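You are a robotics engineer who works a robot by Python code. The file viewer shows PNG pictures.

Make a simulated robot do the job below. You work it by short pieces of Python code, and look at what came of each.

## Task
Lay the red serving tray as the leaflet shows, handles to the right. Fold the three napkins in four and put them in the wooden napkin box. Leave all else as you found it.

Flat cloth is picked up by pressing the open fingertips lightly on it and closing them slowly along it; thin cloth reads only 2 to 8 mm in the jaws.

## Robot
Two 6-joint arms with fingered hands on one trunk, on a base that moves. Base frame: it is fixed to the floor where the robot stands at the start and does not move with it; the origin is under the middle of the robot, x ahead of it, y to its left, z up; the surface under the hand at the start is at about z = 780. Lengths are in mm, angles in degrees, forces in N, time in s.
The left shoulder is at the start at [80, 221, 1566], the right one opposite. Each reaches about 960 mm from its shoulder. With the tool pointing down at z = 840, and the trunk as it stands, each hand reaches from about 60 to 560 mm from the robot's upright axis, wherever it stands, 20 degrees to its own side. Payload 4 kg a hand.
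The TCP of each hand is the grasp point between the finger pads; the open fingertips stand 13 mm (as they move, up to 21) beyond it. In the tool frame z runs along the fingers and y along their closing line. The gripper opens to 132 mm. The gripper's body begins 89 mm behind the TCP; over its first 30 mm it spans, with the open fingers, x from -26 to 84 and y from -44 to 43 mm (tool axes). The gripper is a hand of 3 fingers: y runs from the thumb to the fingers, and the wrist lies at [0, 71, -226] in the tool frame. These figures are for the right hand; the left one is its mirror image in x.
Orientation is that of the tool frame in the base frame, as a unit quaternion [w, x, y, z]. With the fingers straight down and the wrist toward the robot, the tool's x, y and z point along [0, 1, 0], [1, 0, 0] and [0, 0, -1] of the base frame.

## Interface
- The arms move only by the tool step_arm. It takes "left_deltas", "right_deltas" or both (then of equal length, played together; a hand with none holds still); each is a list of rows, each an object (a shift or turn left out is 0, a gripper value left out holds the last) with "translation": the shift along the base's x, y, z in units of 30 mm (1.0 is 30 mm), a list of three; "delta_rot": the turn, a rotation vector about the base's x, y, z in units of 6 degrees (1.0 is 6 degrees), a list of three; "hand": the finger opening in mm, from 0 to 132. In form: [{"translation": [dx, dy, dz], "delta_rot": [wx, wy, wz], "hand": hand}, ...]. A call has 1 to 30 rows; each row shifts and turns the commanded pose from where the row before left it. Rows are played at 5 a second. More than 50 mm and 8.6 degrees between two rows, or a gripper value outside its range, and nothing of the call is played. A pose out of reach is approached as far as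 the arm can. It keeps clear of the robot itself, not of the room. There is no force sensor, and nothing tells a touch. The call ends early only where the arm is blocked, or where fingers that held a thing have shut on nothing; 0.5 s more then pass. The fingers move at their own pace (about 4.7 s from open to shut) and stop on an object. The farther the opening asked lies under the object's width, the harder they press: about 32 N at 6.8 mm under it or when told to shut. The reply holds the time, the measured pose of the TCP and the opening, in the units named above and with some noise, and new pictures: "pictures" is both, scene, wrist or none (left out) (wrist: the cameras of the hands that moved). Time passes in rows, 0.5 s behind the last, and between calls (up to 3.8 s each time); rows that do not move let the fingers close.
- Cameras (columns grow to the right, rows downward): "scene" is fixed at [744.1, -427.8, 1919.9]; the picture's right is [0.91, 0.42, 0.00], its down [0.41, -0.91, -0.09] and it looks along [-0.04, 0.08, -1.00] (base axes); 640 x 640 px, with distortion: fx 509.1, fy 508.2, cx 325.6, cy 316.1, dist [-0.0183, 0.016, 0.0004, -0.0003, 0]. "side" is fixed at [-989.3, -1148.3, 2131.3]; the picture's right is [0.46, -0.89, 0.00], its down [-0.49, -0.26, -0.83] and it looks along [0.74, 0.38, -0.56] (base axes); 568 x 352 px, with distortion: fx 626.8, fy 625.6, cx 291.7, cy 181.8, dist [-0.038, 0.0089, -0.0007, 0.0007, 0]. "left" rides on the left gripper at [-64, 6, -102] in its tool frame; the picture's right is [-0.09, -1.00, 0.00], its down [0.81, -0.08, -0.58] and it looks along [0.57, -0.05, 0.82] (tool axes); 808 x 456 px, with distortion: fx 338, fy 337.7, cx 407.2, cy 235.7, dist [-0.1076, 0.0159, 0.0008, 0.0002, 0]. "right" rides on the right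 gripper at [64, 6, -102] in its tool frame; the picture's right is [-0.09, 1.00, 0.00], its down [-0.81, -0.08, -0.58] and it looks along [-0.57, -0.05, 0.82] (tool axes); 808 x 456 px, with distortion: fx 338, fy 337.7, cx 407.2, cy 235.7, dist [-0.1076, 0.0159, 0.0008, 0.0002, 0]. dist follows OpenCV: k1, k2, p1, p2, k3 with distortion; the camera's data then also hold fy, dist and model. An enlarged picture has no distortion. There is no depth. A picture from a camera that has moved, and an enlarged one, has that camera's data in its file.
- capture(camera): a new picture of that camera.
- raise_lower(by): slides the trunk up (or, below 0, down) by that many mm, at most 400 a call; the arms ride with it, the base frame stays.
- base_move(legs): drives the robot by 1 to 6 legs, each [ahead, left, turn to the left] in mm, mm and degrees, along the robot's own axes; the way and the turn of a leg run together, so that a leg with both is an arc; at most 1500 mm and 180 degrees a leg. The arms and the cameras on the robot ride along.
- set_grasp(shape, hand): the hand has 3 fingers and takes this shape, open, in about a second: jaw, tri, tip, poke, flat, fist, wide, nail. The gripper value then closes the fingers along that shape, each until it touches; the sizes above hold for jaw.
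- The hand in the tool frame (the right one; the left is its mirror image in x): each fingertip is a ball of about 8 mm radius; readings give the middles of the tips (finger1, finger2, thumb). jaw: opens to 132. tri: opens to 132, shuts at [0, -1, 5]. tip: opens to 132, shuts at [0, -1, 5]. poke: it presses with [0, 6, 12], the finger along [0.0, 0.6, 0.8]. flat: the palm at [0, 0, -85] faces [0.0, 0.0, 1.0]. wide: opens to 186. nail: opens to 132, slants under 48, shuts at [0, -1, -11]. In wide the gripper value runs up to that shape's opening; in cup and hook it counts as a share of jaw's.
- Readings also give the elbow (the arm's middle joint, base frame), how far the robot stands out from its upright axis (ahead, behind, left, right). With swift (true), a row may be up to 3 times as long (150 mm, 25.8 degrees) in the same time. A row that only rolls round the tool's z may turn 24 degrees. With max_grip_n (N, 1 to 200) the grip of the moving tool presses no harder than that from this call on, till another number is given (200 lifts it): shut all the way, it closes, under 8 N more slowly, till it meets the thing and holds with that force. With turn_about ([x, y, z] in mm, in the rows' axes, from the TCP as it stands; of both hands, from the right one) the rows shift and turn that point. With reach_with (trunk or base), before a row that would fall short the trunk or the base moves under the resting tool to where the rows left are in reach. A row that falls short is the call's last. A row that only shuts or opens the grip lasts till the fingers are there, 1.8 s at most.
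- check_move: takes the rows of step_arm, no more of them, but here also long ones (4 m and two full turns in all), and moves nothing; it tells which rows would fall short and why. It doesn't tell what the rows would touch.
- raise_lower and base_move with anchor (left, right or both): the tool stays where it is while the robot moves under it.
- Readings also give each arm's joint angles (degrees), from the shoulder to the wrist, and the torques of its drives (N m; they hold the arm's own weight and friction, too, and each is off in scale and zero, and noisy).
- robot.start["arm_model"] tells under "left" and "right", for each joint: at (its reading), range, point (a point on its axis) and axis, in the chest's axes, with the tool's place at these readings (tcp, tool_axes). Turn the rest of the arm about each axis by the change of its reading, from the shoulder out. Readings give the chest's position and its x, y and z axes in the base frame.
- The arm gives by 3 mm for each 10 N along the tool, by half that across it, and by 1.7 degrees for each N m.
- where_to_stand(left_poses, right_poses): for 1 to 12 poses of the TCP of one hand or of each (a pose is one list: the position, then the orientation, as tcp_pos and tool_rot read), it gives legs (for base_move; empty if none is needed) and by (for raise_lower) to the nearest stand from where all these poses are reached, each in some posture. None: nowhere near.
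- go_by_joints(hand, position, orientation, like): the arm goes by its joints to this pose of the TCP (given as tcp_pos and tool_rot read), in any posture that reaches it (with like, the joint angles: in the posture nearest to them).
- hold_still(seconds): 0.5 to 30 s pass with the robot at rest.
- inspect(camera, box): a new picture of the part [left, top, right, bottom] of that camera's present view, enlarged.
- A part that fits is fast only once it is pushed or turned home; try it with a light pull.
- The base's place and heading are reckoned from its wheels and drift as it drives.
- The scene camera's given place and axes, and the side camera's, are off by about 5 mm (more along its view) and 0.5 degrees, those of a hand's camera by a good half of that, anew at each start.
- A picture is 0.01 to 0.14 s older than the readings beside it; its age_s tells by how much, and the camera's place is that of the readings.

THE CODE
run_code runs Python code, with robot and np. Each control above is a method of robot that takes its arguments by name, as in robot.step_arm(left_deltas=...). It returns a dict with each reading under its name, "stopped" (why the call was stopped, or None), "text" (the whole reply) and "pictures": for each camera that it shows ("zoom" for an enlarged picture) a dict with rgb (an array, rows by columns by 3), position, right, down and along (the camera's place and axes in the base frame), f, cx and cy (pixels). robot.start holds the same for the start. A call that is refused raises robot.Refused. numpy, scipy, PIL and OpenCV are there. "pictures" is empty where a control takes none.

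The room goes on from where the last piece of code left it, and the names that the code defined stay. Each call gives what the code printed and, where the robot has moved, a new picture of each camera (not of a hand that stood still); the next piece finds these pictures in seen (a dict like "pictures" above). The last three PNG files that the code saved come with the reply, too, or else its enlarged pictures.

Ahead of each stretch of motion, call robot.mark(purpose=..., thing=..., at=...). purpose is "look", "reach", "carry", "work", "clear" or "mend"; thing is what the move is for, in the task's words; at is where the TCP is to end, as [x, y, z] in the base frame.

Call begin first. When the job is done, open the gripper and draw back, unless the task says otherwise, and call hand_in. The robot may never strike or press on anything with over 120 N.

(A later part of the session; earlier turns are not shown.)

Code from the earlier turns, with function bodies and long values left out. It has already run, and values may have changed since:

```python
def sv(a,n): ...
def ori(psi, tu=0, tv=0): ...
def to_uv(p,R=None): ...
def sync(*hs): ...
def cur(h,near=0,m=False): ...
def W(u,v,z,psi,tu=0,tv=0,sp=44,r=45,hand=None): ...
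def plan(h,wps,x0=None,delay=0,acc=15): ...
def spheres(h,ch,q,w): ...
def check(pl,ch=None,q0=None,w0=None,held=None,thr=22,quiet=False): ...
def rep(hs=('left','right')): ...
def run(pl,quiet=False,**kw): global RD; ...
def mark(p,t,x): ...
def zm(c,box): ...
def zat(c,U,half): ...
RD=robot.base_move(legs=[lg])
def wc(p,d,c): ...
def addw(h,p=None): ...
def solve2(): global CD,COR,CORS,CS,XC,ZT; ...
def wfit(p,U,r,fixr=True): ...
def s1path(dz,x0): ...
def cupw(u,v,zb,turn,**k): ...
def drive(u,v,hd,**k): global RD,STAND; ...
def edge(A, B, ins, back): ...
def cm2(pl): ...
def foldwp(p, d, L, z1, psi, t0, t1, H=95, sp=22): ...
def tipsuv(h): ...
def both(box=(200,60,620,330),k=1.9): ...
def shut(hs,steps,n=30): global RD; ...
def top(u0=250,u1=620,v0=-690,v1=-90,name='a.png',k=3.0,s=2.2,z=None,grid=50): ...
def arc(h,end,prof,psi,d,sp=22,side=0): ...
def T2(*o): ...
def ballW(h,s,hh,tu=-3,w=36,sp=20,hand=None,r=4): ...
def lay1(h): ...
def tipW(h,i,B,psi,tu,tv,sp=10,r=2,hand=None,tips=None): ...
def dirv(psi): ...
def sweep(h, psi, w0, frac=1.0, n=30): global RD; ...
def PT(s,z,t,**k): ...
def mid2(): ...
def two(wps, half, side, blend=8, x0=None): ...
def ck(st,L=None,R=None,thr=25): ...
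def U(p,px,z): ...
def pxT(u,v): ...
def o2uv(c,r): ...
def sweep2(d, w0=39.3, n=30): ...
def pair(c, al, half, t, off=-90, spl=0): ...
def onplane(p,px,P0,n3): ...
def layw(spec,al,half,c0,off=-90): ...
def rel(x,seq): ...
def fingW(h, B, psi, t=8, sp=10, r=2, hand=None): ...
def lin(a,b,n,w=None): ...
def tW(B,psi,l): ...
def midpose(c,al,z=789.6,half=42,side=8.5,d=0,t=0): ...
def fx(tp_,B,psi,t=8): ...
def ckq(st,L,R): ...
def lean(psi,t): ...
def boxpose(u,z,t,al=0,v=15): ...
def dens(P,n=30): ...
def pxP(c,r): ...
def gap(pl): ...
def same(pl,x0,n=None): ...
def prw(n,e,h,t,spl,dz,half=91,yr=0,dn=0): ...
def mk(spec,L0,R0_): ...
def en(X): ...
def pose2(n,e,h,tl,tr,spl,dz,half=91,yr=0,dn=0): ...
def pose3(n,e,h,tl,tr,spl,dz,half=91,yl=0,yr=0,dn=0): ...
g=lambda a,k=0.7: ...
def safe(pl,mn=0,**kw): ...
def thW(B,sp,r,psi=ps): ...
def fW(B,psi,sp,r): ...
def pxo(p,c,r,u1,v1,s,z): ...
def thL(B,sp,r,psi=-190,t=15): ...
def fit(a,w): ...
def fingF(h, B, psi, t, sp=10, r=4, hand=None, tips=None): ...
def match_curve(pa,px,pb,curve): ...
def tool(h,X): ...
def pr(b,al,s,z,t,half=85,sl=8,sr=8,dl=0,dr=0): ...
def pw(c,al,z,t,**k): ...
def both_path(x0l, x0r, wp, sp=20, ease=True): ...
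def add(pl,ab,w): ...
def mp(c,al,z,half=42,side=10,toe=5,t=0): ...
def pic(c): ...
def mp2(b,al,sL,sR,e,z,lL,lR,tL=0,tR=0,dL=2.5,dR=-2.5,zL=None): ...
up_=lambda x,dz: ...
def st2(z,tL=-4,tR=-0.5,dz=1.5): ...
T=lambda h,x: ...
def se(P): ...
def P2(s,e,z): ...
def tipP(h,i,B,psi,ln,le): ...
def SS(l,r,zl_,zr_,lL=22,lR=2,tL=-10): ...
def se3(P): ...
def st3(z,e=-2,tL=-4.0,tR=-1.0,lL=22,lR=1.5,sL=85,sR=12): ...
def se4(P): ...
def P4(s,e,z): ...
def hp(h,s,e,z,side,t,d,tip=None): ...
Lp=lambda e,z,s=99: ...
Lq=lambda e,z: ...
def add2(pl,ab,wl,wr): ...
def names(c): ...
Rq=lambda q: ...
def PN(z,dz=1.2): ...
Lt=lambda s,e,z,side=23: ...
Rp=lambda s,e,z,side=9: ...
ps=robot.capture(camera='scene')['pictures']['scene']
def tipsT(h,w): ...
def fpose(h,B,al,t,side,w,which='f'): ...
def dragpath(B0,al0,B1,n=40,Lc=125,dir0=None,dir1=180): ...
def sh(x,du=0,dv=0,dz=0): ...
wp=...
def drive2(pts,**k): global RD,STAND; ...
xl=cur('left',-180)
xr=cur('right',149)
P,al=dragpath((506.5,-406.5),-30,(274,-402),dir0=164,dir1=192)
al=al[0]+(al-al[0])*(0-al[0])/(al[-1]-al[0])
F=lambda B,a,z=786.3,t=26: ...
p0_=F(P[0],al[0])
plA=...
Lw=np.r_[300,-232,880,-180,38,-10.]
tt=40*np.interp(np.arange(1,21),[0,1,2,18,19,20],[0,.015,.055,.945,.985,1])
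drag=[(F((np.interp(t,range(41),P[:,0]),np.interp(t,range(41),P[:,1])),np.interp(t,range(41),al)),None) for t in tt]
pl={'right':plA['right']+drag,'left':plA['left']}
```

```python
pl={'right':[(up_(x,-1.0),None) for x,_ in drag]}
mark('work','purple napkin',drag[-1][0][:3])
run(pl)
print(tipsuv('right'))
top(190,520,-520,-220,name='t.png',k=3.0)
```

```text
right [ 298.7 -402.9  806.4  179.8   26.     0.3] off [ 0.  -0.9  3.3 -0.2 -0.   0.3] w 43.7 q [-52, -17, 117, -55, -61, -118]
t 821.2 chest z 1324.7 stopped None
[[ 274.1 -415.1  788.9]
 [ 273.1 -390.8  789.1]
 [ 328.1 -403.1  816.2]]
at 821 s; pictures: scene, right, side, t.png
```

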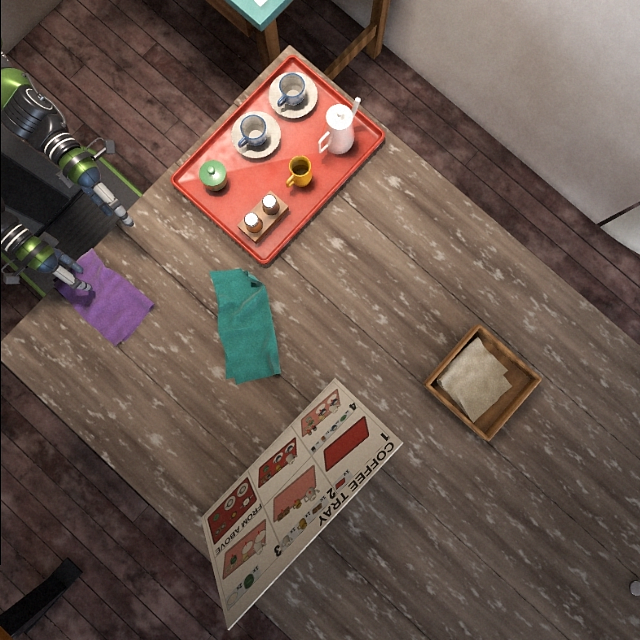

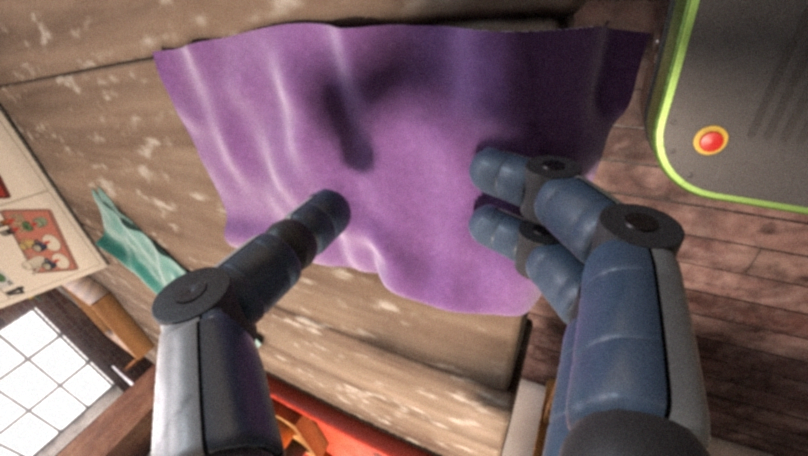

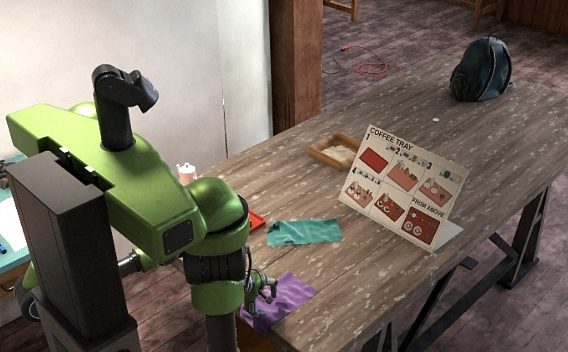

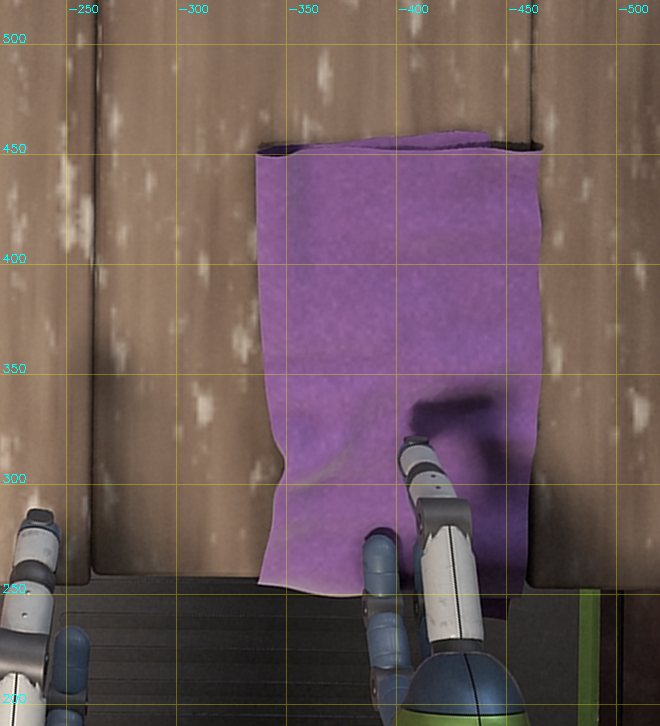

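```python
pL=zm('left',(120,200,480,403))
pS=zm('side',(220,275,320,337))
pR=zm('right',(440,0,760,180))
```

```text
at 822 s; pictures: 1627_zoom.png, 1628_zoom.png, 1629_zoom.png
```

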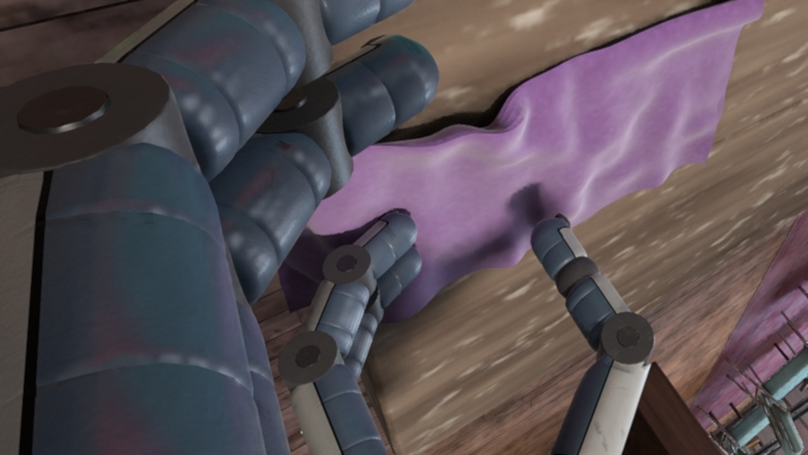

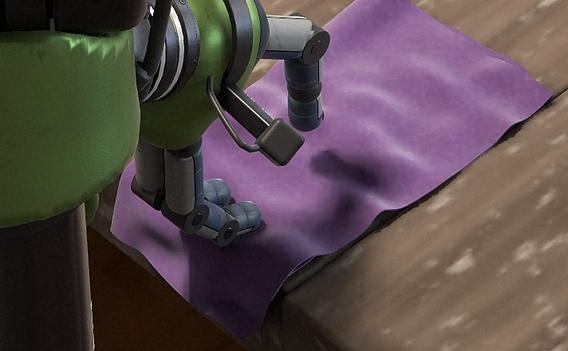

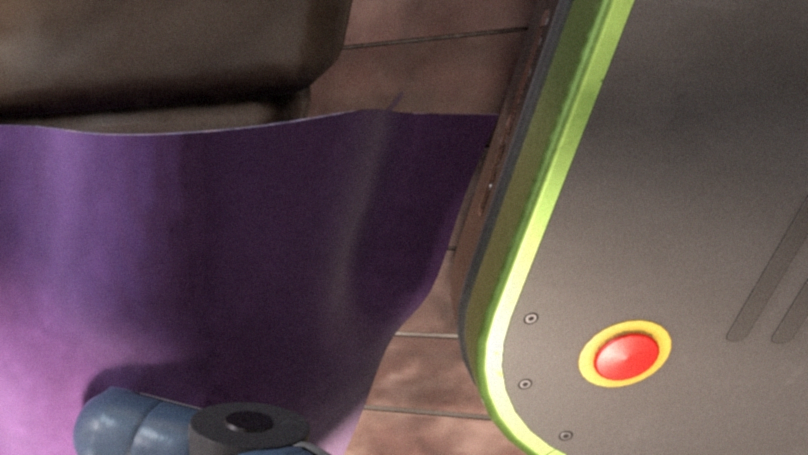

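```python
print('Dc',T2((pR,(497,116)),(pL,(288,311))))
pS2=zm('side',(235,305,285,336))
pT=zat('scene',(245,-400,775),85)
for z in (740,750,760,770,780):
    print(z,'Dc R',U(pR,(497,116),z),'A R',U(pR,(402,93),z),'Fn S',U(pS,(111,231),z),'mid R',U(pR,(425,300),z),U(pR,(352,445),z))
```

```text
Dc (array([ 228.1, -455.3,  762.3]), [1.2, 1.2])
740 Dc R [ 223.9 -453.5  740. ] A R [ 238.2 -457.8  740. ] Fn S [ 247.3 -333.6  740. ] mid R [ 226.3 -424.7  740. ] [ 231.7 -394.2  740. ]
750 Dc R [ 225.2 -454.4  750. ] A R [ 238.6 -458.4  750. ] Fn S [ 241.2 -341.2  750. ] mid R [ 227.4 -427.4  750. ] [ 232.5 -398.8  750. ]
760 Dc R [ 226.5 -455.2  760. ] A R [ 239.  -458.9  760. ] Fn S [ 235.  -348.7  760. ] mid R [ 228.6 -430.1  760. ] [ 233.3 -403.4  760. ]
770 Dc R [ 227.8 -456.1  770. ] A R [ 239.4 -459.5  770. ] Fn S [ 228.8 -356.3  770. ] mid R [ 229.7 -432.7  770. ] [ 234.2 -408.   770. ]
780 Dc R [ 229.2 -456.9  780. ] A R [ 239.8 -460.1  780. ] Fn S [ 222.7 -363.9  780. ] mid R [ 230.9 -435.4  780. ] [ 235.  -412.6  780. ]
at 822 s; pictures: 1630_zoom.png, 1631_zoom.png
```

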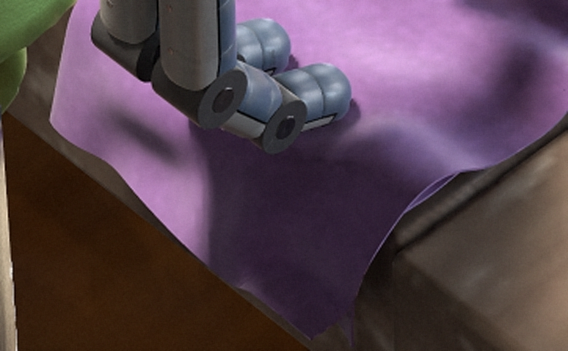

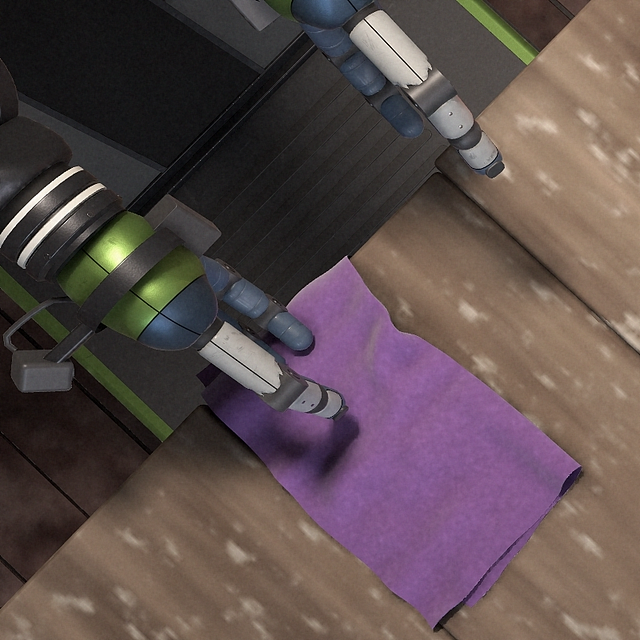

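```python
def onv(p,px,v):
    a=U(p,px,700.);b=U(p,px,800.)
    t=(v-a[1])/(b[1]-a[1]); return a+t*(b-a)
for nm,px,v in [('fdist',(347,262),-381),('fmid',(308,357),-380),('ftip',(400,225),-391),('tdist',(577,272),-393),('tmid',(627,337),-392),('ttip',(550,235),-403)]:
    Q=onv(pL,px,v); print(nm,Q, tool('right',Q))
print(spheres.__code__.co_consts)
```

```text
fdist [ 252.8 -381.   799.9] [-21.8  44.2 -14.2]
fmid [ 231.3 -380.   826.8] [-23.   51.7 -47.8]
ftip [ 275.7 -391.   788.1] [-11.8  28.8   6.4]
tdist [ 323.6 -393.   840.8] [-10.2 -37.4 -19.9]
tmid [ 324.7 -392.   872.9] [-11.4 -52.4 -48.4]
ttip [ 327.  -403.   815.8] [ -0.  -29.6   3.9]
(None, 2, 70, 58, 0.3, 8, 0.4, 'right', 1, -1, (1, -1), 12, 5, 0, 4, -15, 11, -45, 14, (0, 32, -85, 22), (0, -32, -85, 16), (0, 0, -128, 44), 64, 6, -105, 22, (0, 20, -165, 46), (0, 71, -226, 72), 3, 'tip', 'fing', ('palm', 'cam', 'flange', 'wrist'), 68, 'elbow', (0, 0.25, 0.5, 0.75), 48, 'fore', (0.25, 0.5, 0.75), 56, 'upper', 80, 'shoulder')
at 822 s; pictures: none, as the robot has not moved
```

```python
VC=-398.
def EP(u,z,t=50,w=80,vc=None,half=42,side=10,al=0):
    vc=VC if vc is None else vc
    return fpose('left',(u,vc+half,z),al,t,side,w),fpose('right',(u,vc-half,z),al,t,side,w)
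xl=cur('left',-180); xr=cur('right',180)
R1=fpose('right',(268,-405,803),0,28,1,44)
R2=fpose('right',(222,-428,806),0,36,6,60)
L2=fpose('left',(222,-290,815),0,44,10,76)
L3=fpose('left',(203,-335,775),0,49,10,80); R3=fpose('right',(200,-440,775),0,47,10,76)
L4,R4=EP(208,738); L5,R5=EP(226,734)
pl=both_path(xl,xr,[(sh(xl,-8,-8,-8),R1),(L2,R2),(L3,R3),(L4,R4),(L5,R5)],sp=17)
pl['right'][2]=(pl['right'][2][0],80); pl['left'][2]=(pl['left'][2][0],80)
for a,b in zip(pl['left'],pl['right']): print(a[0],b[0])
check(pl); cm2(pl)
```

```text
[ 298.  -233.9  877.7 -180.    38.   -10. ] [ 297.2 -402.7  809.4  180.    26.5    0.2]
[ 293.2 -238.7  873.  -180.    38.   -10. ] [ 293.1 -404.7  820.4  180.    27.7    0.8]
[ 284.8 -247.3  867.6 -180.    38.4  -10. ] [ 285.2 -408.9  825.5  180.    29.4    1.9]
[ 274.3 -258.3  862.9 -180.    39.8  -10. ] [ 274.2 -415.1  829.   180.    31.2    3.1]
[ 263.4 -270.4  858.1 -180.    41.7  -10. ] [ 262.5 -422.   831.3  180.    33.1    4.4]
[ 254.  -282.5  852.6 -180.    43.5  -10. ] [ 252.3 -428.1  832.4  180.    35.3    5.6]
[ 246.7 -294.1  845.6 -180.    45.   -10. ] [ 244.6 -432.9  831.6  180.    37.8    6.8]
[ 239.5 -306.2  837.1 -180.    46.5  -10. ] [ 237.  -437.7  827.5  180.    41.     8.2]
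[ 233.7 -318.1  827.5 -180.    47.9  -10. ] [ 230.9 -441.7  821.1  180.    44.1    9.4]
[ 230.7 -328.7  816.8 -180.    48.9  -10. ] [ 227.7 -443.8  813.6  180.    46.6   10. ]
[ 231.  -338.6  803.5 -180.    49.4  -10. ] [ 228.3 -444.1  802.9  180.    48.2   10. ]
[ 232.5 -348.   787.4 -180.    49.8  -10. ] [ 230.9 -444.2  787.5  180.    49.5   10. ]
[ 235.3 -351.8  777.5 -180.    50.   -10. ] [ 235.4 -444.2  777.5  180.    50.    10. ]
[ 246.  -351.8  774.4 -180.    50.   -10. ] [ 246.2 -444.2  774.4  180.    50.    10. ]
[ 252.9 -351.8  773.8 -180.    50.   -10. ] [ 252.9 -444.2  773.8  180.    50.    10. ]
left rows 15 ik err 0.0 margin 12 @0 [-12, -39, 135, -22, -19, -148] max step 19 end [-66, -31, 106, -98, -64, -65]
right rows 15 ik err 0.0 margin 22 @5 [-60, -29, 125, -69, -59, -100] max step 8 end [-64, -32, 107, -99, -60, -64]
  near: {'l:table': (18, 'tip', 14), 'r:table': (1, 'tip', 0)} arms (7, 'wrist', 'wrist', 12)
every row is in reach
left fingertips at the last pose, as now bent (base frame): [[124.0, -396.0, 734.0], [115.0, -418.0, 739.0], [177.0, -418.0, 807.0]]
right fingertips at the last pose, as now bent (base frame): [[102.0, -504.0, 746.0], [107.0, -480.0, 749.0], [140.0, -507.0, 795.0]]
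at 822 s; pictures: scene, side
```

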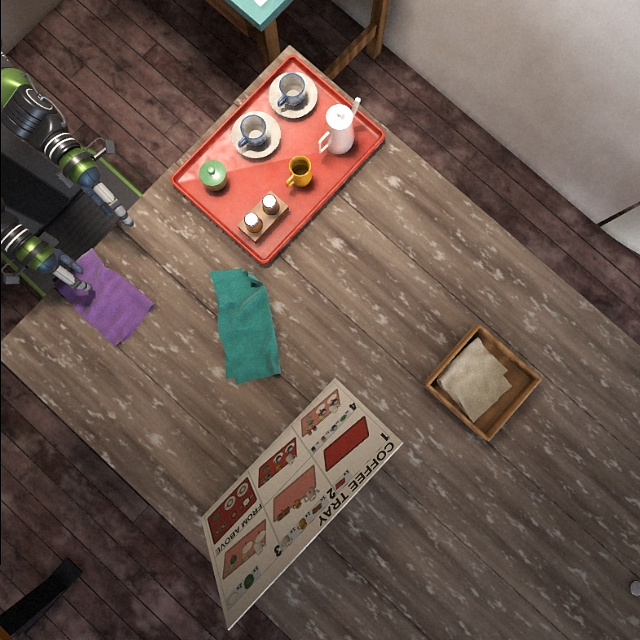

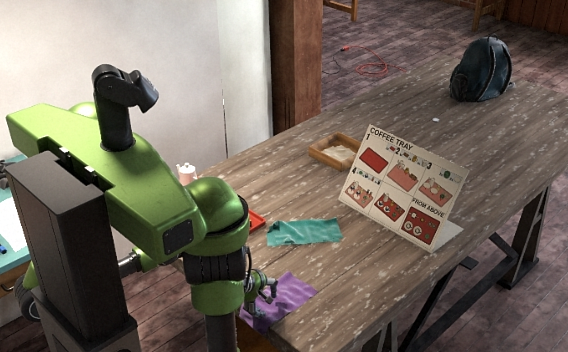

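```python
print(RD['left_fingertips'])
SD=11.5
L3=fpose('left',(203,-335,775),0,49,SD,80); R3=fpose('right',(200,-440,775),0,47,SD,76)
L4,R4=EP(208,738,side=SD); L5,R5=EP(226,734,side=SD)
pl=both_path(xl,xr,[(sh(xl,-8,-8,-8),R1),(L2,R2),(L3,R3),(L4,R4),(L5,R5)],sp=15)
pl['right'][3]=(pl['right'][3][0],80); pl['left'][3]=(pl['left'][3][0],80)
safe(pl,mn=10)
mark('reach','purple napkin',R5[:3])
run(pl)
print(tipsuv('left'),tipsuv('right'))
both((200,60,620,330))
```

```text
[[-11.9, 45.6, 6.4], [11.9, 44.7, 5.2], [-0.6, -47.0, 5.7]]
left rows 16 ik err 0.0 margin 12 @0 [-12, -39, 135, -22, -19, -148] max step 18 end [-65, -31, 106, -98, -62, -63]
right rows 16 ik err 0.0 margin 22 @6 [-61, -30, 125, -72, -59, -97] max step 8 end [-63, -32, 107, -100, -59, -62]
  near: {'l:table': (18, 'tip', 15), 'r:table': (1, 'tip', 0)} arms (17, 'wrist', 'wrist', 13)
left [ 252.5 -352.6  774.5 -180.1   50.   -11. ] off [-0.4 -1.4  0.7 -0.1 -0.   0.5] w 80.9 q [-66, -31, 107, -98, -64, -64]
right [ 252.5 -445.7  773.7  180.1   49.7   11.9] off [-0.4 -0.9 -0.1  0.1 -0.3  0.4] w 79.4 q [-64, -32, 107, -100, -60, -62]
t 826.0 chest z 1324.7 stopped None
[[ 227.6 -345.7  731.7]
 [ 223.6 -369.   737.2]
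 [ 287.7 -350.2  807.3]] [[ 227.2 -452.8  731.2]
 [ 224.4 -429.2  736.7]
 [ 287.3 -448.6  807.8]]
at 826 s; pictures: scene, right, left, side, a.png
```

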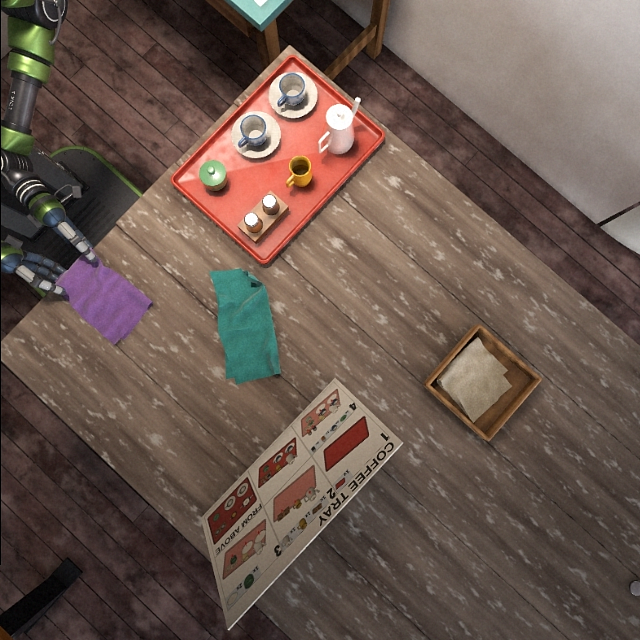

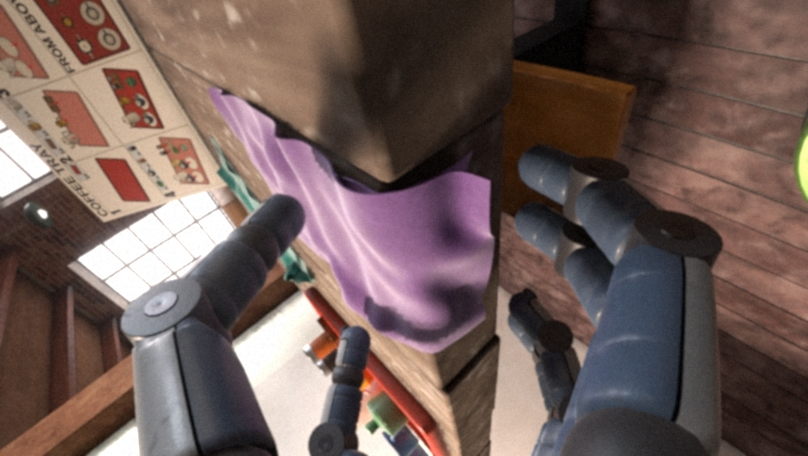

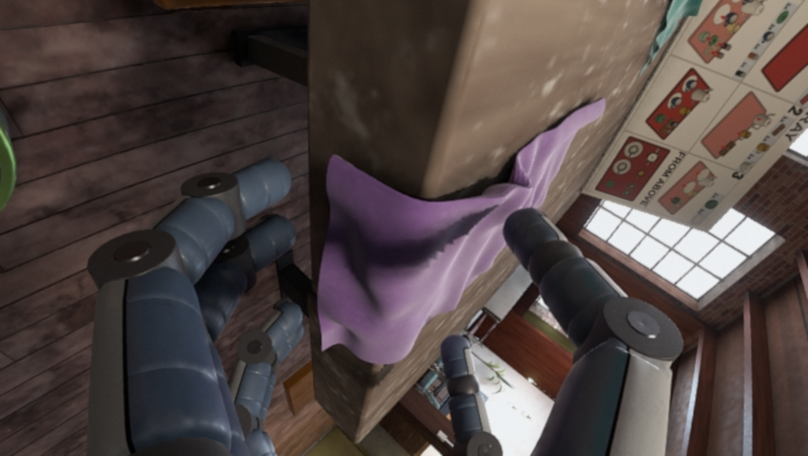

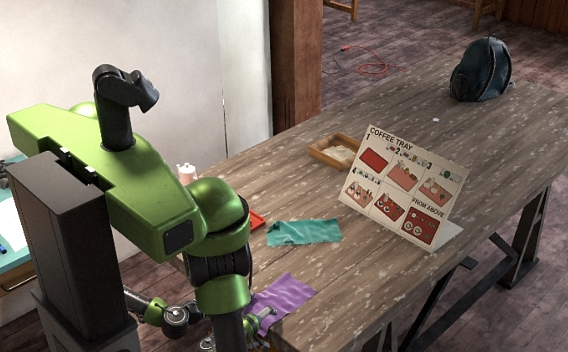

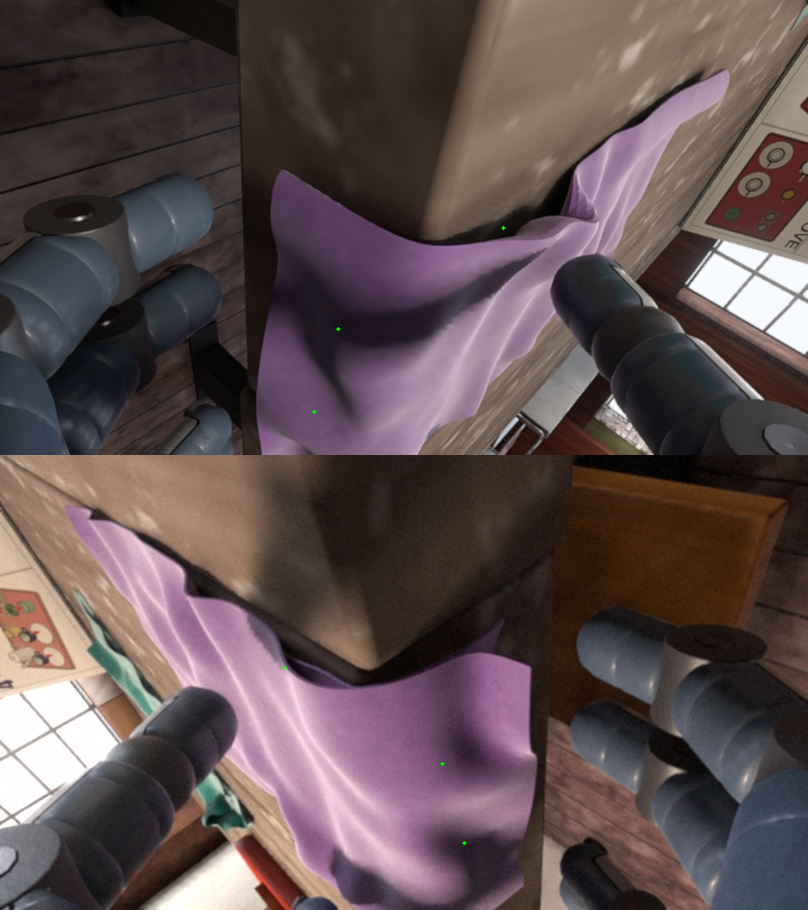

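```python
qL=robot.capture(camera='left')['pictures']['left']; qR=robot.capture(camera='right')['pictures']['right']
print('Fn',T2((qL,(334,154)),(qR,(484,319))),T2((qL,(334,154)),(pS,(111,231))))
print('A',T2((qR,(490,180)),(qL,(322,350))),T2((qR,(490,180)),(pR,(497,116))))
print('Dc',T2((qR,(472,151)),(pR,(402,93))))
# end line seen from left camera against right camera
cur_R=[(490,180),(490,205),(490,228),(494,240),(492,265),(486,290),(484,305),(484,319)]
for px in [(328,175),(328,200),(328,225),(323,260),(319,290),(319,320)]:
    try: print(px,match_curve(qL,px,qR,cur_R))
    except Exception as e: print(e)
print('table top edge (L)',[U(qL,px,782) for px in [(425,190),(445,100),(470,10)]])
print('plank corner',T2((qR,(441,388)),(ps,(0,0))) if False else U(qR,(441,388),780),U(qR,(386,180),781))
```

```text
Fn (array([ 250.2, -339.1,  742.1]), [0.8, 0.8]) (array([ 246.2, -336.4,  745.1]), [1.8, 1.8])
A (array([ 237.5, -456.6,  752.6]), [0.3, 0.3]) (array([ 230. , -458.7,  759.1]), [4.9, 4.9])
Dc (array([ 241.6, -461.9,  753.6]), [4.4, 4.4])
(328, 175) (0.0, array([ 253.2, -352.7,  736.7]), array([485., 298.]))
(328, 200) (0.0, array([ 249., -360.,  742.]), array([484., 301.]))
(328, 225) (0.0, array([ 245.2, -367.7,  746.9]), array([484., 304.]))
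(323, 260) (0.0, array([ 243.7, -389.1,  745.7]), array([488., 280.]))
(319, 290) (0.0, array([ 244.3, -415.9,  742. ]), array([493., 238.]))
(319, 320) (0.2, array([ 237.4, -426.6,  750.4]), array([494., 239.]))
table top edge (L) [array([ 252. , -331.2,  782. ]), array([ 250.2, -303. ,  782. ]), array([ 250.9, -283.2,  782. ])]
plank corner [ 254.9 -286.4  780. ] [ 253.3 -467.1  781. ]
at 826 s; pictures: none, as the robot has not moved
```

```python
for v in (-440,-445,-450,-455,-460): print('Dc ray',onv(qR,(472,151),v),' A',onv(qR,(490,180),v))
print('cam R',to_uv(np.array(qR['position']),np.eye(3))[0],'cam L',to_uv(np.array(qL['position']),np.eye(3))[0])
z1=zm('right',(360,100,560,213)); sv(g(z1['rgb'],0.6),'r.png')
z2=zm('side',(228,305,288,342)); sv(g(z2['rgb'],0.6),'s.png')
z3=zm('left',(280,120,480,233)); sv(g(z3['rgb'],0.6),'l.png')
```

```text
Dc ray [ 270.5 -440.   724.4]  A [ 251.1 -440.   736.1]
Dc ray [ 265.3 -445.   730.1]  A [ 247.1 -445.   741.1]
Dc ray [ 260.2 -450.   735.8]  A [ 243.1 -450.   746.1]
Dc ray [ 255.1 -455.   741.5]  A [ 239.1 -455.   751.2]
Dc ray [ 249.9 -460.   747.3]  A [ 235.1 -460.   756.2]
cam R [ 175.  -526.9  822. ] cam L [ 176.2 -274.4  823.2]
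at 826 s; pictures: r.png, s.png, l.png
```

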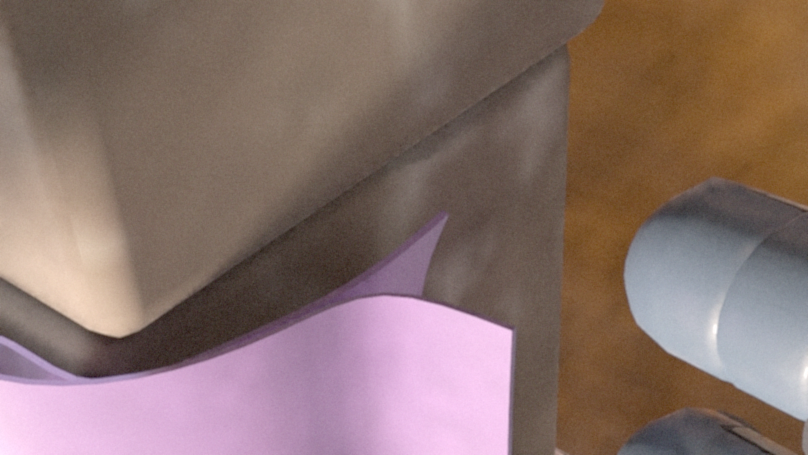

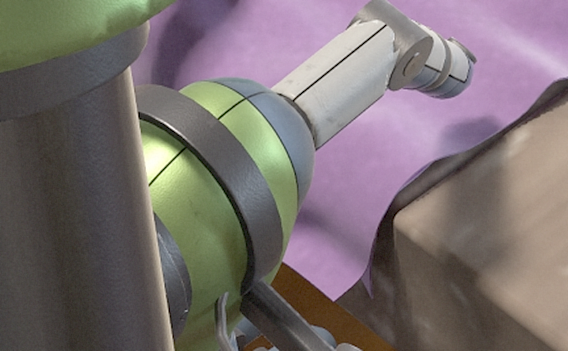

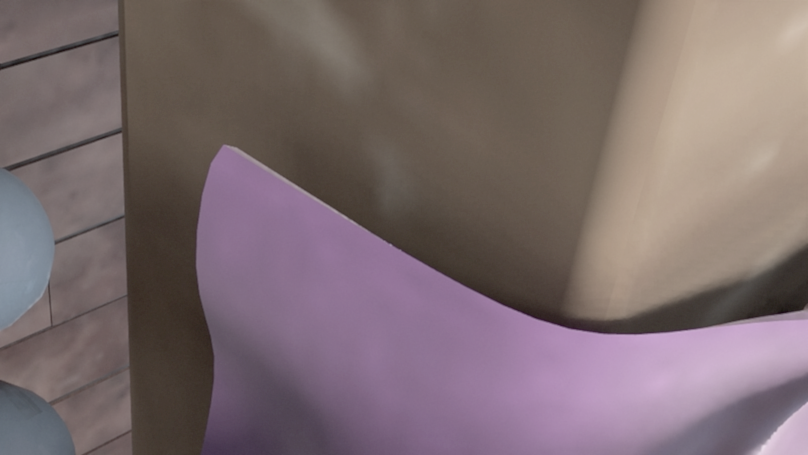

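```python
print('Dc',T2((z1,(446,213)),(z2,(372,298))),'A',T2((z1,(514,329)),(z2,(334,302))))
print('right plank top corner',T2((z1,(125,336)),(z2,(393,222))))
# bottom edge of middle plank: seen by both cameras -> intersect planes
def plane(p,a,b):
    C=to_uv(np.array(p['position']),np.eye(3))[0]; A_=U(p,a,700.);B_=U(p,b,700.); n=np.cross(A_-C,B_-C); return n/np.linalg.norm(n),C
n1,C1=plane(z1,(570,60),(556,440)); n2,C2=plane(z3,(120,10),(133,440))
print(n1,n2)
for z in (715,722,730): print(z,(n1@C1-n1[1]*-440-n1[2]*z)/n1[0],(n2@C2-n2[1]*-340-n2[2]*z)/n2[0])
print('groove bottom',[onv(z1,(568,42),v) for v in (-456,-460,-464)])
print('L top edge',[ (z,U(z3,(570,300),z),U(z3,(645,5),z)) for z in (776,779,782)])
```

```text
Dc (array([ 252.1, -450.5,  736. ]), [0.1, 0.1]) A (array([ 235.7, -450.1,  746.4]), [0.8, 0.8])
right plank top corner (array([ 252.5, -460.4,  776.6]), [0.1, 0.1])
[ 0.8 -0.   0.6] [-0.8  0.  -0.6]
715 252.04599111462574 256.19495301152585
722 246.44366868854777 250.8216707839458
730 240.04101448731586 244.68077680956858
groove bottom [array([ 257.2, -456. ,  709.7]), array([ 252.3, -460. ,  716.2]), array([ 247.5, -464. ,  722.7])]
L top edge [(776, array([ 258. , -341.4,  776. ]), array([ 258., -314.,  776.])), (779, array([ 253. , -337.1,  779. ]), array([ 253. , -311.4,  779. ])), (782, array([ 247.9, -332.8,  782. ]), array([ 248. , -308.8,  782. ]))]
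at 826 s; pictures: none, as the robot has not moved
```

```python
from scipy.optimize import brentq
def gp(h,B,t,side,w,which='f',al=0,skew=0):
    """like fpose, closing line kept in the vertical plane along al"""
    n=np.array(dirv(al))[:2]; e=np.array(dirv(al+90))[:2]
    l=t*n+(-side if h=='left' else side)*e
    p0=al+(-180 if h=='left' else 180)
    psi=brentq(lambda p:ori(p,l[0],l[1])[:2,1]@e,p0-40,p0+40)+skew
    T=tipsT(h,w); tp=T[:2].mean(0) if which=='f' else T[which]
    return np.r_[np.array(B,float)-ori(psi,l[0],l[1])@tp,psi,l]
VC=-397.; HF=39.
def GP(u,z,t=50,w=80,which='f',side=11.5,half=None,vc=None,al=0):
    half=HF if half is None else half; vc=VC if vc is None else vc
    e=np.array(dirv(al+90))[:2]; c=np.array([u,vc])
    return gp('left',(*(c+half*e),z),t,side,w,which,al),gp('right',(*(c-half*e),z),t,side,w,which,al)
xl=cur('left',-180); xr=cur('right',180)
print(GP(280,795,which=2))
pl=both_path(xl,xr,[GP(281,796,which=2),GP(280,787.6,which=2),GP(286,787.4,which=2),GP(295,787.4,which=2)],sp=5)
for a,b in zip(pl['left'],pl['right']): print(a[0],b[0])
check(pl); cm2(pl)
```

```text
(array([ 245.8, -357.3,  759.6, -184.8,   50. ,  -11.5]), array([ 245.8, -436.7,  759.6,  184.8,   50. ,   11.5]))
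[ 252.2 -352.1  772.7 -180.7   50.   -11.5] [ 252.2 -443.6  772.7  180.7   50.    11.5]
[ 250.6 -353.9  770.4 -182.1   50.   -11.5] [ 250.6 -441.2  770.4  182.1   50.    11.5]
[ 248.8 -355.8  767.  -183.6   50.   -11.5] [ 248.8 -438.6  767.   183.6   50.    11.5]
[ 247.5 -357.   763.4 -184.6   50.   -11.5] [ 247.5 -437.1  763.4  184.6   50.    11.5]
[ 246.6 -357.3  759.3 -184.8   50.   -11.5] [ 246.6 -436.7  759.3  184.8   50.    11.5]
[ 246.  -357.3  754.  -184.8   50.   -11.5] [ 246.  -436.7  754.   184.8   50.    11.5]
[ 246.5 -357.3  752.2 -184.8   50.   -11.5] [ 246.5 -436.7  752.2  184.8   50.    11.5]
[ 251.7 -357.3  752.  -184.8   50.   -11.5] [ 251.7 -436.7  752.   184.8   50.    11.5]
[ 256.1 -357.3  752.  -184.8   50.   -11.5] [ 256.1 -436.7  752.   184.8   50.    11.5]
[ 259.3 -357.3  752.  -184.8   50.   -11.5] [ 259.3 -436.7  752.   184.8   50.    11.5]
[ 260.8 -357.3  752.  -184.8   50.   -11.5] [ 260.8 -436.7  752.   184.8   50.    11.5]
left rows 11 ik err 0.0 margin 35 @0 [-65, -31, 106, -99, -62, -63] max step 2 end [-62, -29, 101, -103, -58, -62]
right rows 11 ik err 0.0 margin 34 @0 [-63, -32, 107, -100, -59, -62] max step 2 end [-61, -30, 102, -105, -55, -60]
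  near: {'l:table': (-2, 'tip', 9), 'r:table': (-3, 'tip', 9)} arms (14, 'wrist', 'wrist', 6)
every row is in reach
left fingertips at the last pose, as now bent (base frame): [[130.0, -401.0, 711.0], [119.0, -422.0, 714.0], [183.0, -428.0, 787.0]]
right fingertips at the last pose, as now bent (base frame): [[101.0, -498.0, 710.0], [105.0, -474.0, 713.0], [161.0, -503.0, 787.0]]
at 826 s; pictures: scene, side
```

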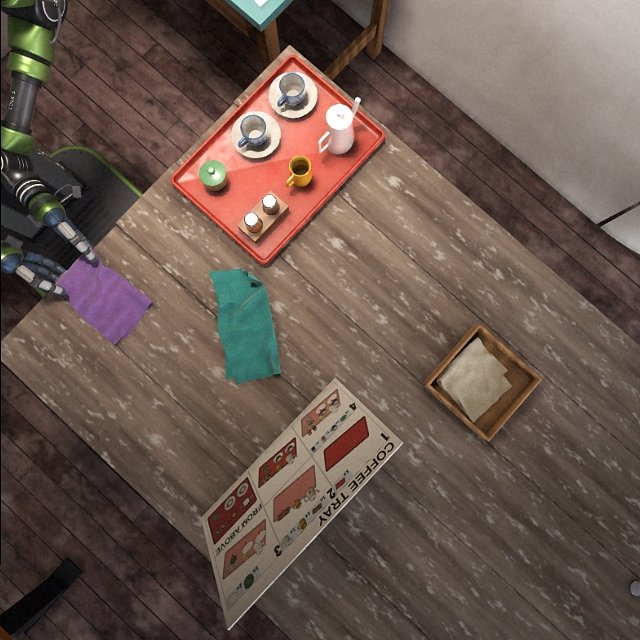

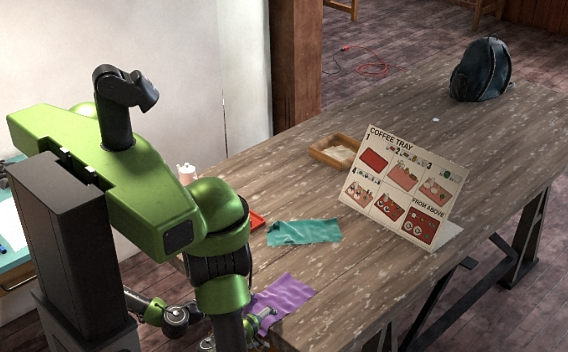

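```python
pl=both_path(xl,xr,[GP(281,796,which=2),GP(280,788,which=2),GP(286,787.7,which=2),GP(296,787.7,which=2)],sp=5)
mark('work','purple napkin',GP(296,787.7,which=2)[1][:3])
run(pl)
print(tipsuv('left'),tipsuv('right'))
```

```text
left [ 260.9 -358.6  753.3  175.    50.   -11.4] off [-1.  -1.3  1.  -0.3  0.   0.1] w 79.4 q [-63, -30, 102, -103, -58, -62]
right [ 260.7 -438.1  753.2 -175.6   50.2   11.5] off [-1.1 -1.4  0.9 -0.4  0.2  0. ] w 79.4 q [-62, -30, 102, -104, -56, -61]
t 828.6 chest z 1324.7 stopped None
[[ 237.1 -347.8  710.7]
 [ 231.7 -371.1  714.7]
 [ 295.3 -359.9  789.2]] [[ 236.7 -449.   710.7]
 [ 232.9 -425.2  714.6]
 [ 294.7 -438.   789.4]]
at 829 s; pictures: scene, right, left, side
```

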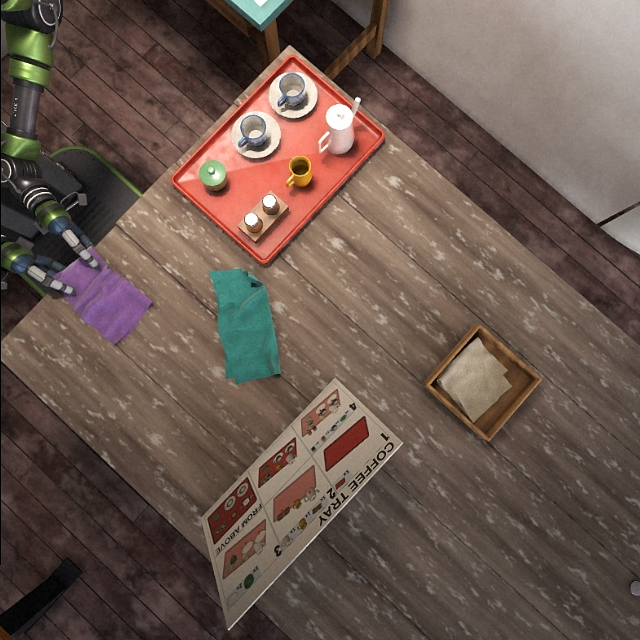

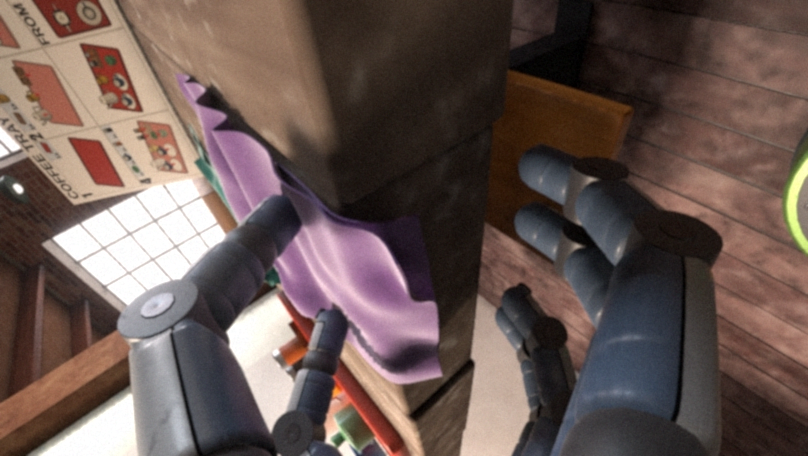

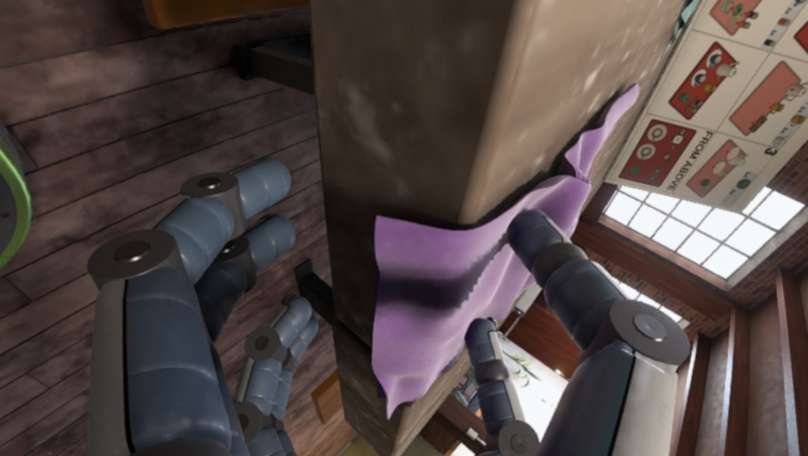

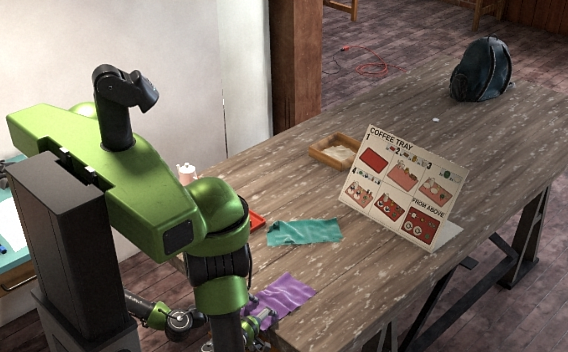

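```python
z1=zm('right',(250,190,620,399)); sv(g(z1['rgb'],0.7),'r.png')
z3=zm('left',(200,195,600,421)); sv(g(z3['rgb'],0.7),'l.png')
z2=zm('side',(228,285,318,341)); sv(g(z2['rgb'],0.7),'s.png')
```

```text
at 829 s; pictures: r.png, l.png, s.png
```

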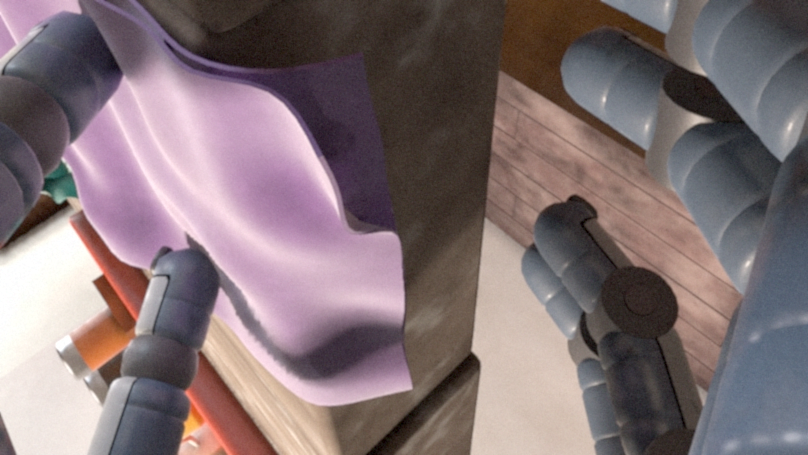

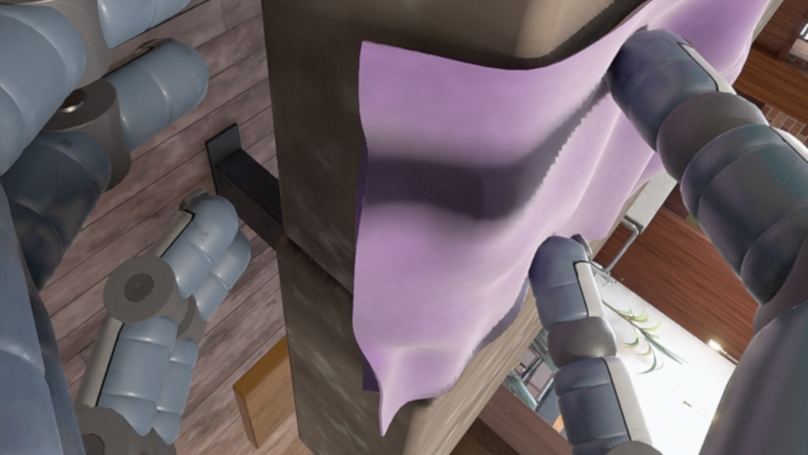

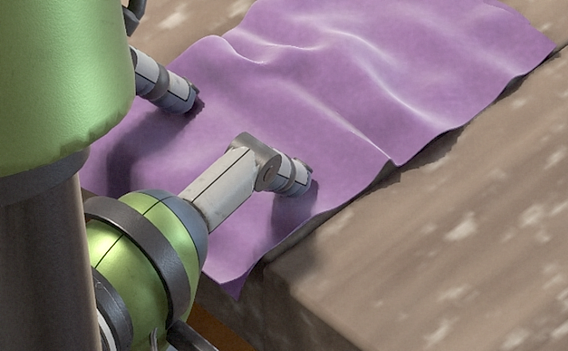

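```python
print('Fn',T2((z3,(361,41)),(z1,(412,388))))
print('Dc',T2((z1,(361,54)),(z3,(363,391))),T2((z1,(361,54)),(z2,(238,298))))
print('A',T2((z1,(345,228)),(z3,(383,436))),T2((z1,(345,228)),(z2,(221,286))))
cR=[(361,54),(380,140),(395,230),(403,245),(406,300),(403,340),(412,388)]
for px in [(358,100),(366,150),(357,220),(353,300),(355,335)]:
    print(px,match_curve(z3,px,z1,cR))
```

```text
Fn (array([ 238.3, -336.9,  760.4]), [0.9, 0.9])
Dc (array([ 237. , -458.7,  766.5]), [0.8, 0.8]) (array([ 242.2, -453.4,  762. ]), [0.8, 0.8])
A (array([ 228. , -441.7,  779.9]), [1.6, 1.6]) (array([ 223.2, -457.8,  785. ]), [4.7, 4.7])
(358, 100) (0.0, array([ 255.2, -372.9,  745.8]), array([399., 238.]))
(366, 150) (0.0, array([ 259.1, -393.4,  745.1]), array([386., 176.]))
(357, 220) (0.0, array([ 247.3, -400.1,  753.9]), array([392., 212.]))
(353, 300) (0.0, array([ 239.8, -418.4,  760.3]), array([390., 198.]))
(355, 335) (0.0, array([ 239.6, -435.4,  761.5]), array([380., 140.]))
at 829 s; pictures: none, as the robot has not moved
```

```python
xl=cur('left',-185); xr=cur('right',185)
a=GP(301,787.7,which=2)
pl=both_path(xl,xr,[a],sp=3,ease=False)
p2=both_path(a[0],a[1],[GP(240.5,722),GP(245,742),GP(245.5,755),GP(242,768),GP(241,778),GP(245,787)],sp=8)
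for h in pl: pl[h]+=p2[h]
for a_,b_ in zip(pl['left'],pl['right']): print(a_[0],b_[0])
safe(pl,mn=10)
mark('reach','purple napkin',GP(245,787)[1][:3])
run(pl)
print(tipsuv('left'),tipsuv('right'))
z1=zm('right',(330,90,700,299)); sv(g(z1['rgb'],0.8),'r.png')
z3=zm('left',(120,100,500,315)); sv(g(z3['rgb'],0.8),'l.png')
```

```text
[ 264.3 -357.3  752.3 -184.8   50.   -11.5] [ 264.3 -436.7  752.3  184.8   50.    11.5]
[ 266.8 -357.3  752.3 -184.8   50.   -11.5] [ 266.8 -436.7  752.3  184.8   50.    11.5]
[ 266.9 -357.2  755.  -184.8   50.   -11.5] [ 266.9 -436.8  755.   184.8   50.    11.5]
[ 267.  -357.1  760.6 -184.8   50.   -11.5] [ 267.  -436.9  760.6  184.8   50.    11.5]
[ 267.9 -357.1  768.  -184.8   50.   -11.5] [ 267.9 -436.9  768.   184.8   50.    11.5]
[ 270.1 -357.1  775.4 -184.8   50.   -11.5] [ 270.1 -436.9  775.4  184.8   50.    11.5]
[ 271.5 -357.1  782.7 -184.8   50.   -11.5] [ 271.5 -436.9  782.7  184.8   50.    11.5]
[ 271.9 -357.1  790.3 -184.8   50.   -11.5] [ 271.9 -436.9  790.3  184.8   50.    11.5]
[ 271.8 -357.1  797.7 -184.8   50.   -11.5] [ 271.8 -436.9  797.7  184.8   50.    11.5]
[ 269.4 -357.1  805.  -184.8   50.   -11.5] [ 269.4 -436.9  805.   184.8   50.    11.5]
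[ 268.  -357.1  812.4 -184.8   50.   -11.5] [ 268.  -436.9  812.4  184.8   50.    11.5]
[ 267.7 -357.1  819.8 -184.8   50.   -11.5] [ 267.7 -436.9  819.8  184.8   50.    11.5]
[ 269.9 -357.1  825.  -184.8   50.   -11.5] [ 269.9 -436.9  825.   184.8   50.    11.5]
[ 271.5 -357.1  827.3 -184.8   50.   -11.5] [ 271.5 -436.9  827.3  184.8   50.    11.5]
left rows 14 ik err 0.0 margin 31 @13 [-59, -32, 116, -96, -52, -75] max step 2 end [-59, -32, 116, -96, -52, -75]
right rows 14 ik err 0.0 margin 31 @13 [-57, -33, 116, -97, -49, -74] max step 2 end [-57, -33, 116, -97, -49, -74]
  near: {'l:table': (-3, 'tip', 1), 'r:table': (-3, 'tip', 1)} arms (14, 'wrist', 'wrist', 0)
left [ 270.8 -358.8  827.8  175.    49.9  -11.3] off [-0.7 -1.7  0.5 -0.3 -0.1  0.2] w 81.8 q [-60, -32, 116, -96, -54, -76]
right [ 271.1 -438.7  827.3 -175.6   49.9   11.5] off [-0.4 -1.7 -0.  -0.4 -0.1  0. ] w 80.0 q [-59, -33, 117, -96, -51, -74]
t 832.0 chest z 1324.7 stopped None
[[ 247.  -347.9  785.2]
 [ 241.6 -371.2  789.2]
 [ 305.7 -359.5  862. ]] [[ 246.9 -449.6  785. ]
 [ 243.  -425.8  788.9]
 [ 306.1 -438.5  863. ]]
at 832 s; pictures: scene, right, left, side, r.png, l.png
```

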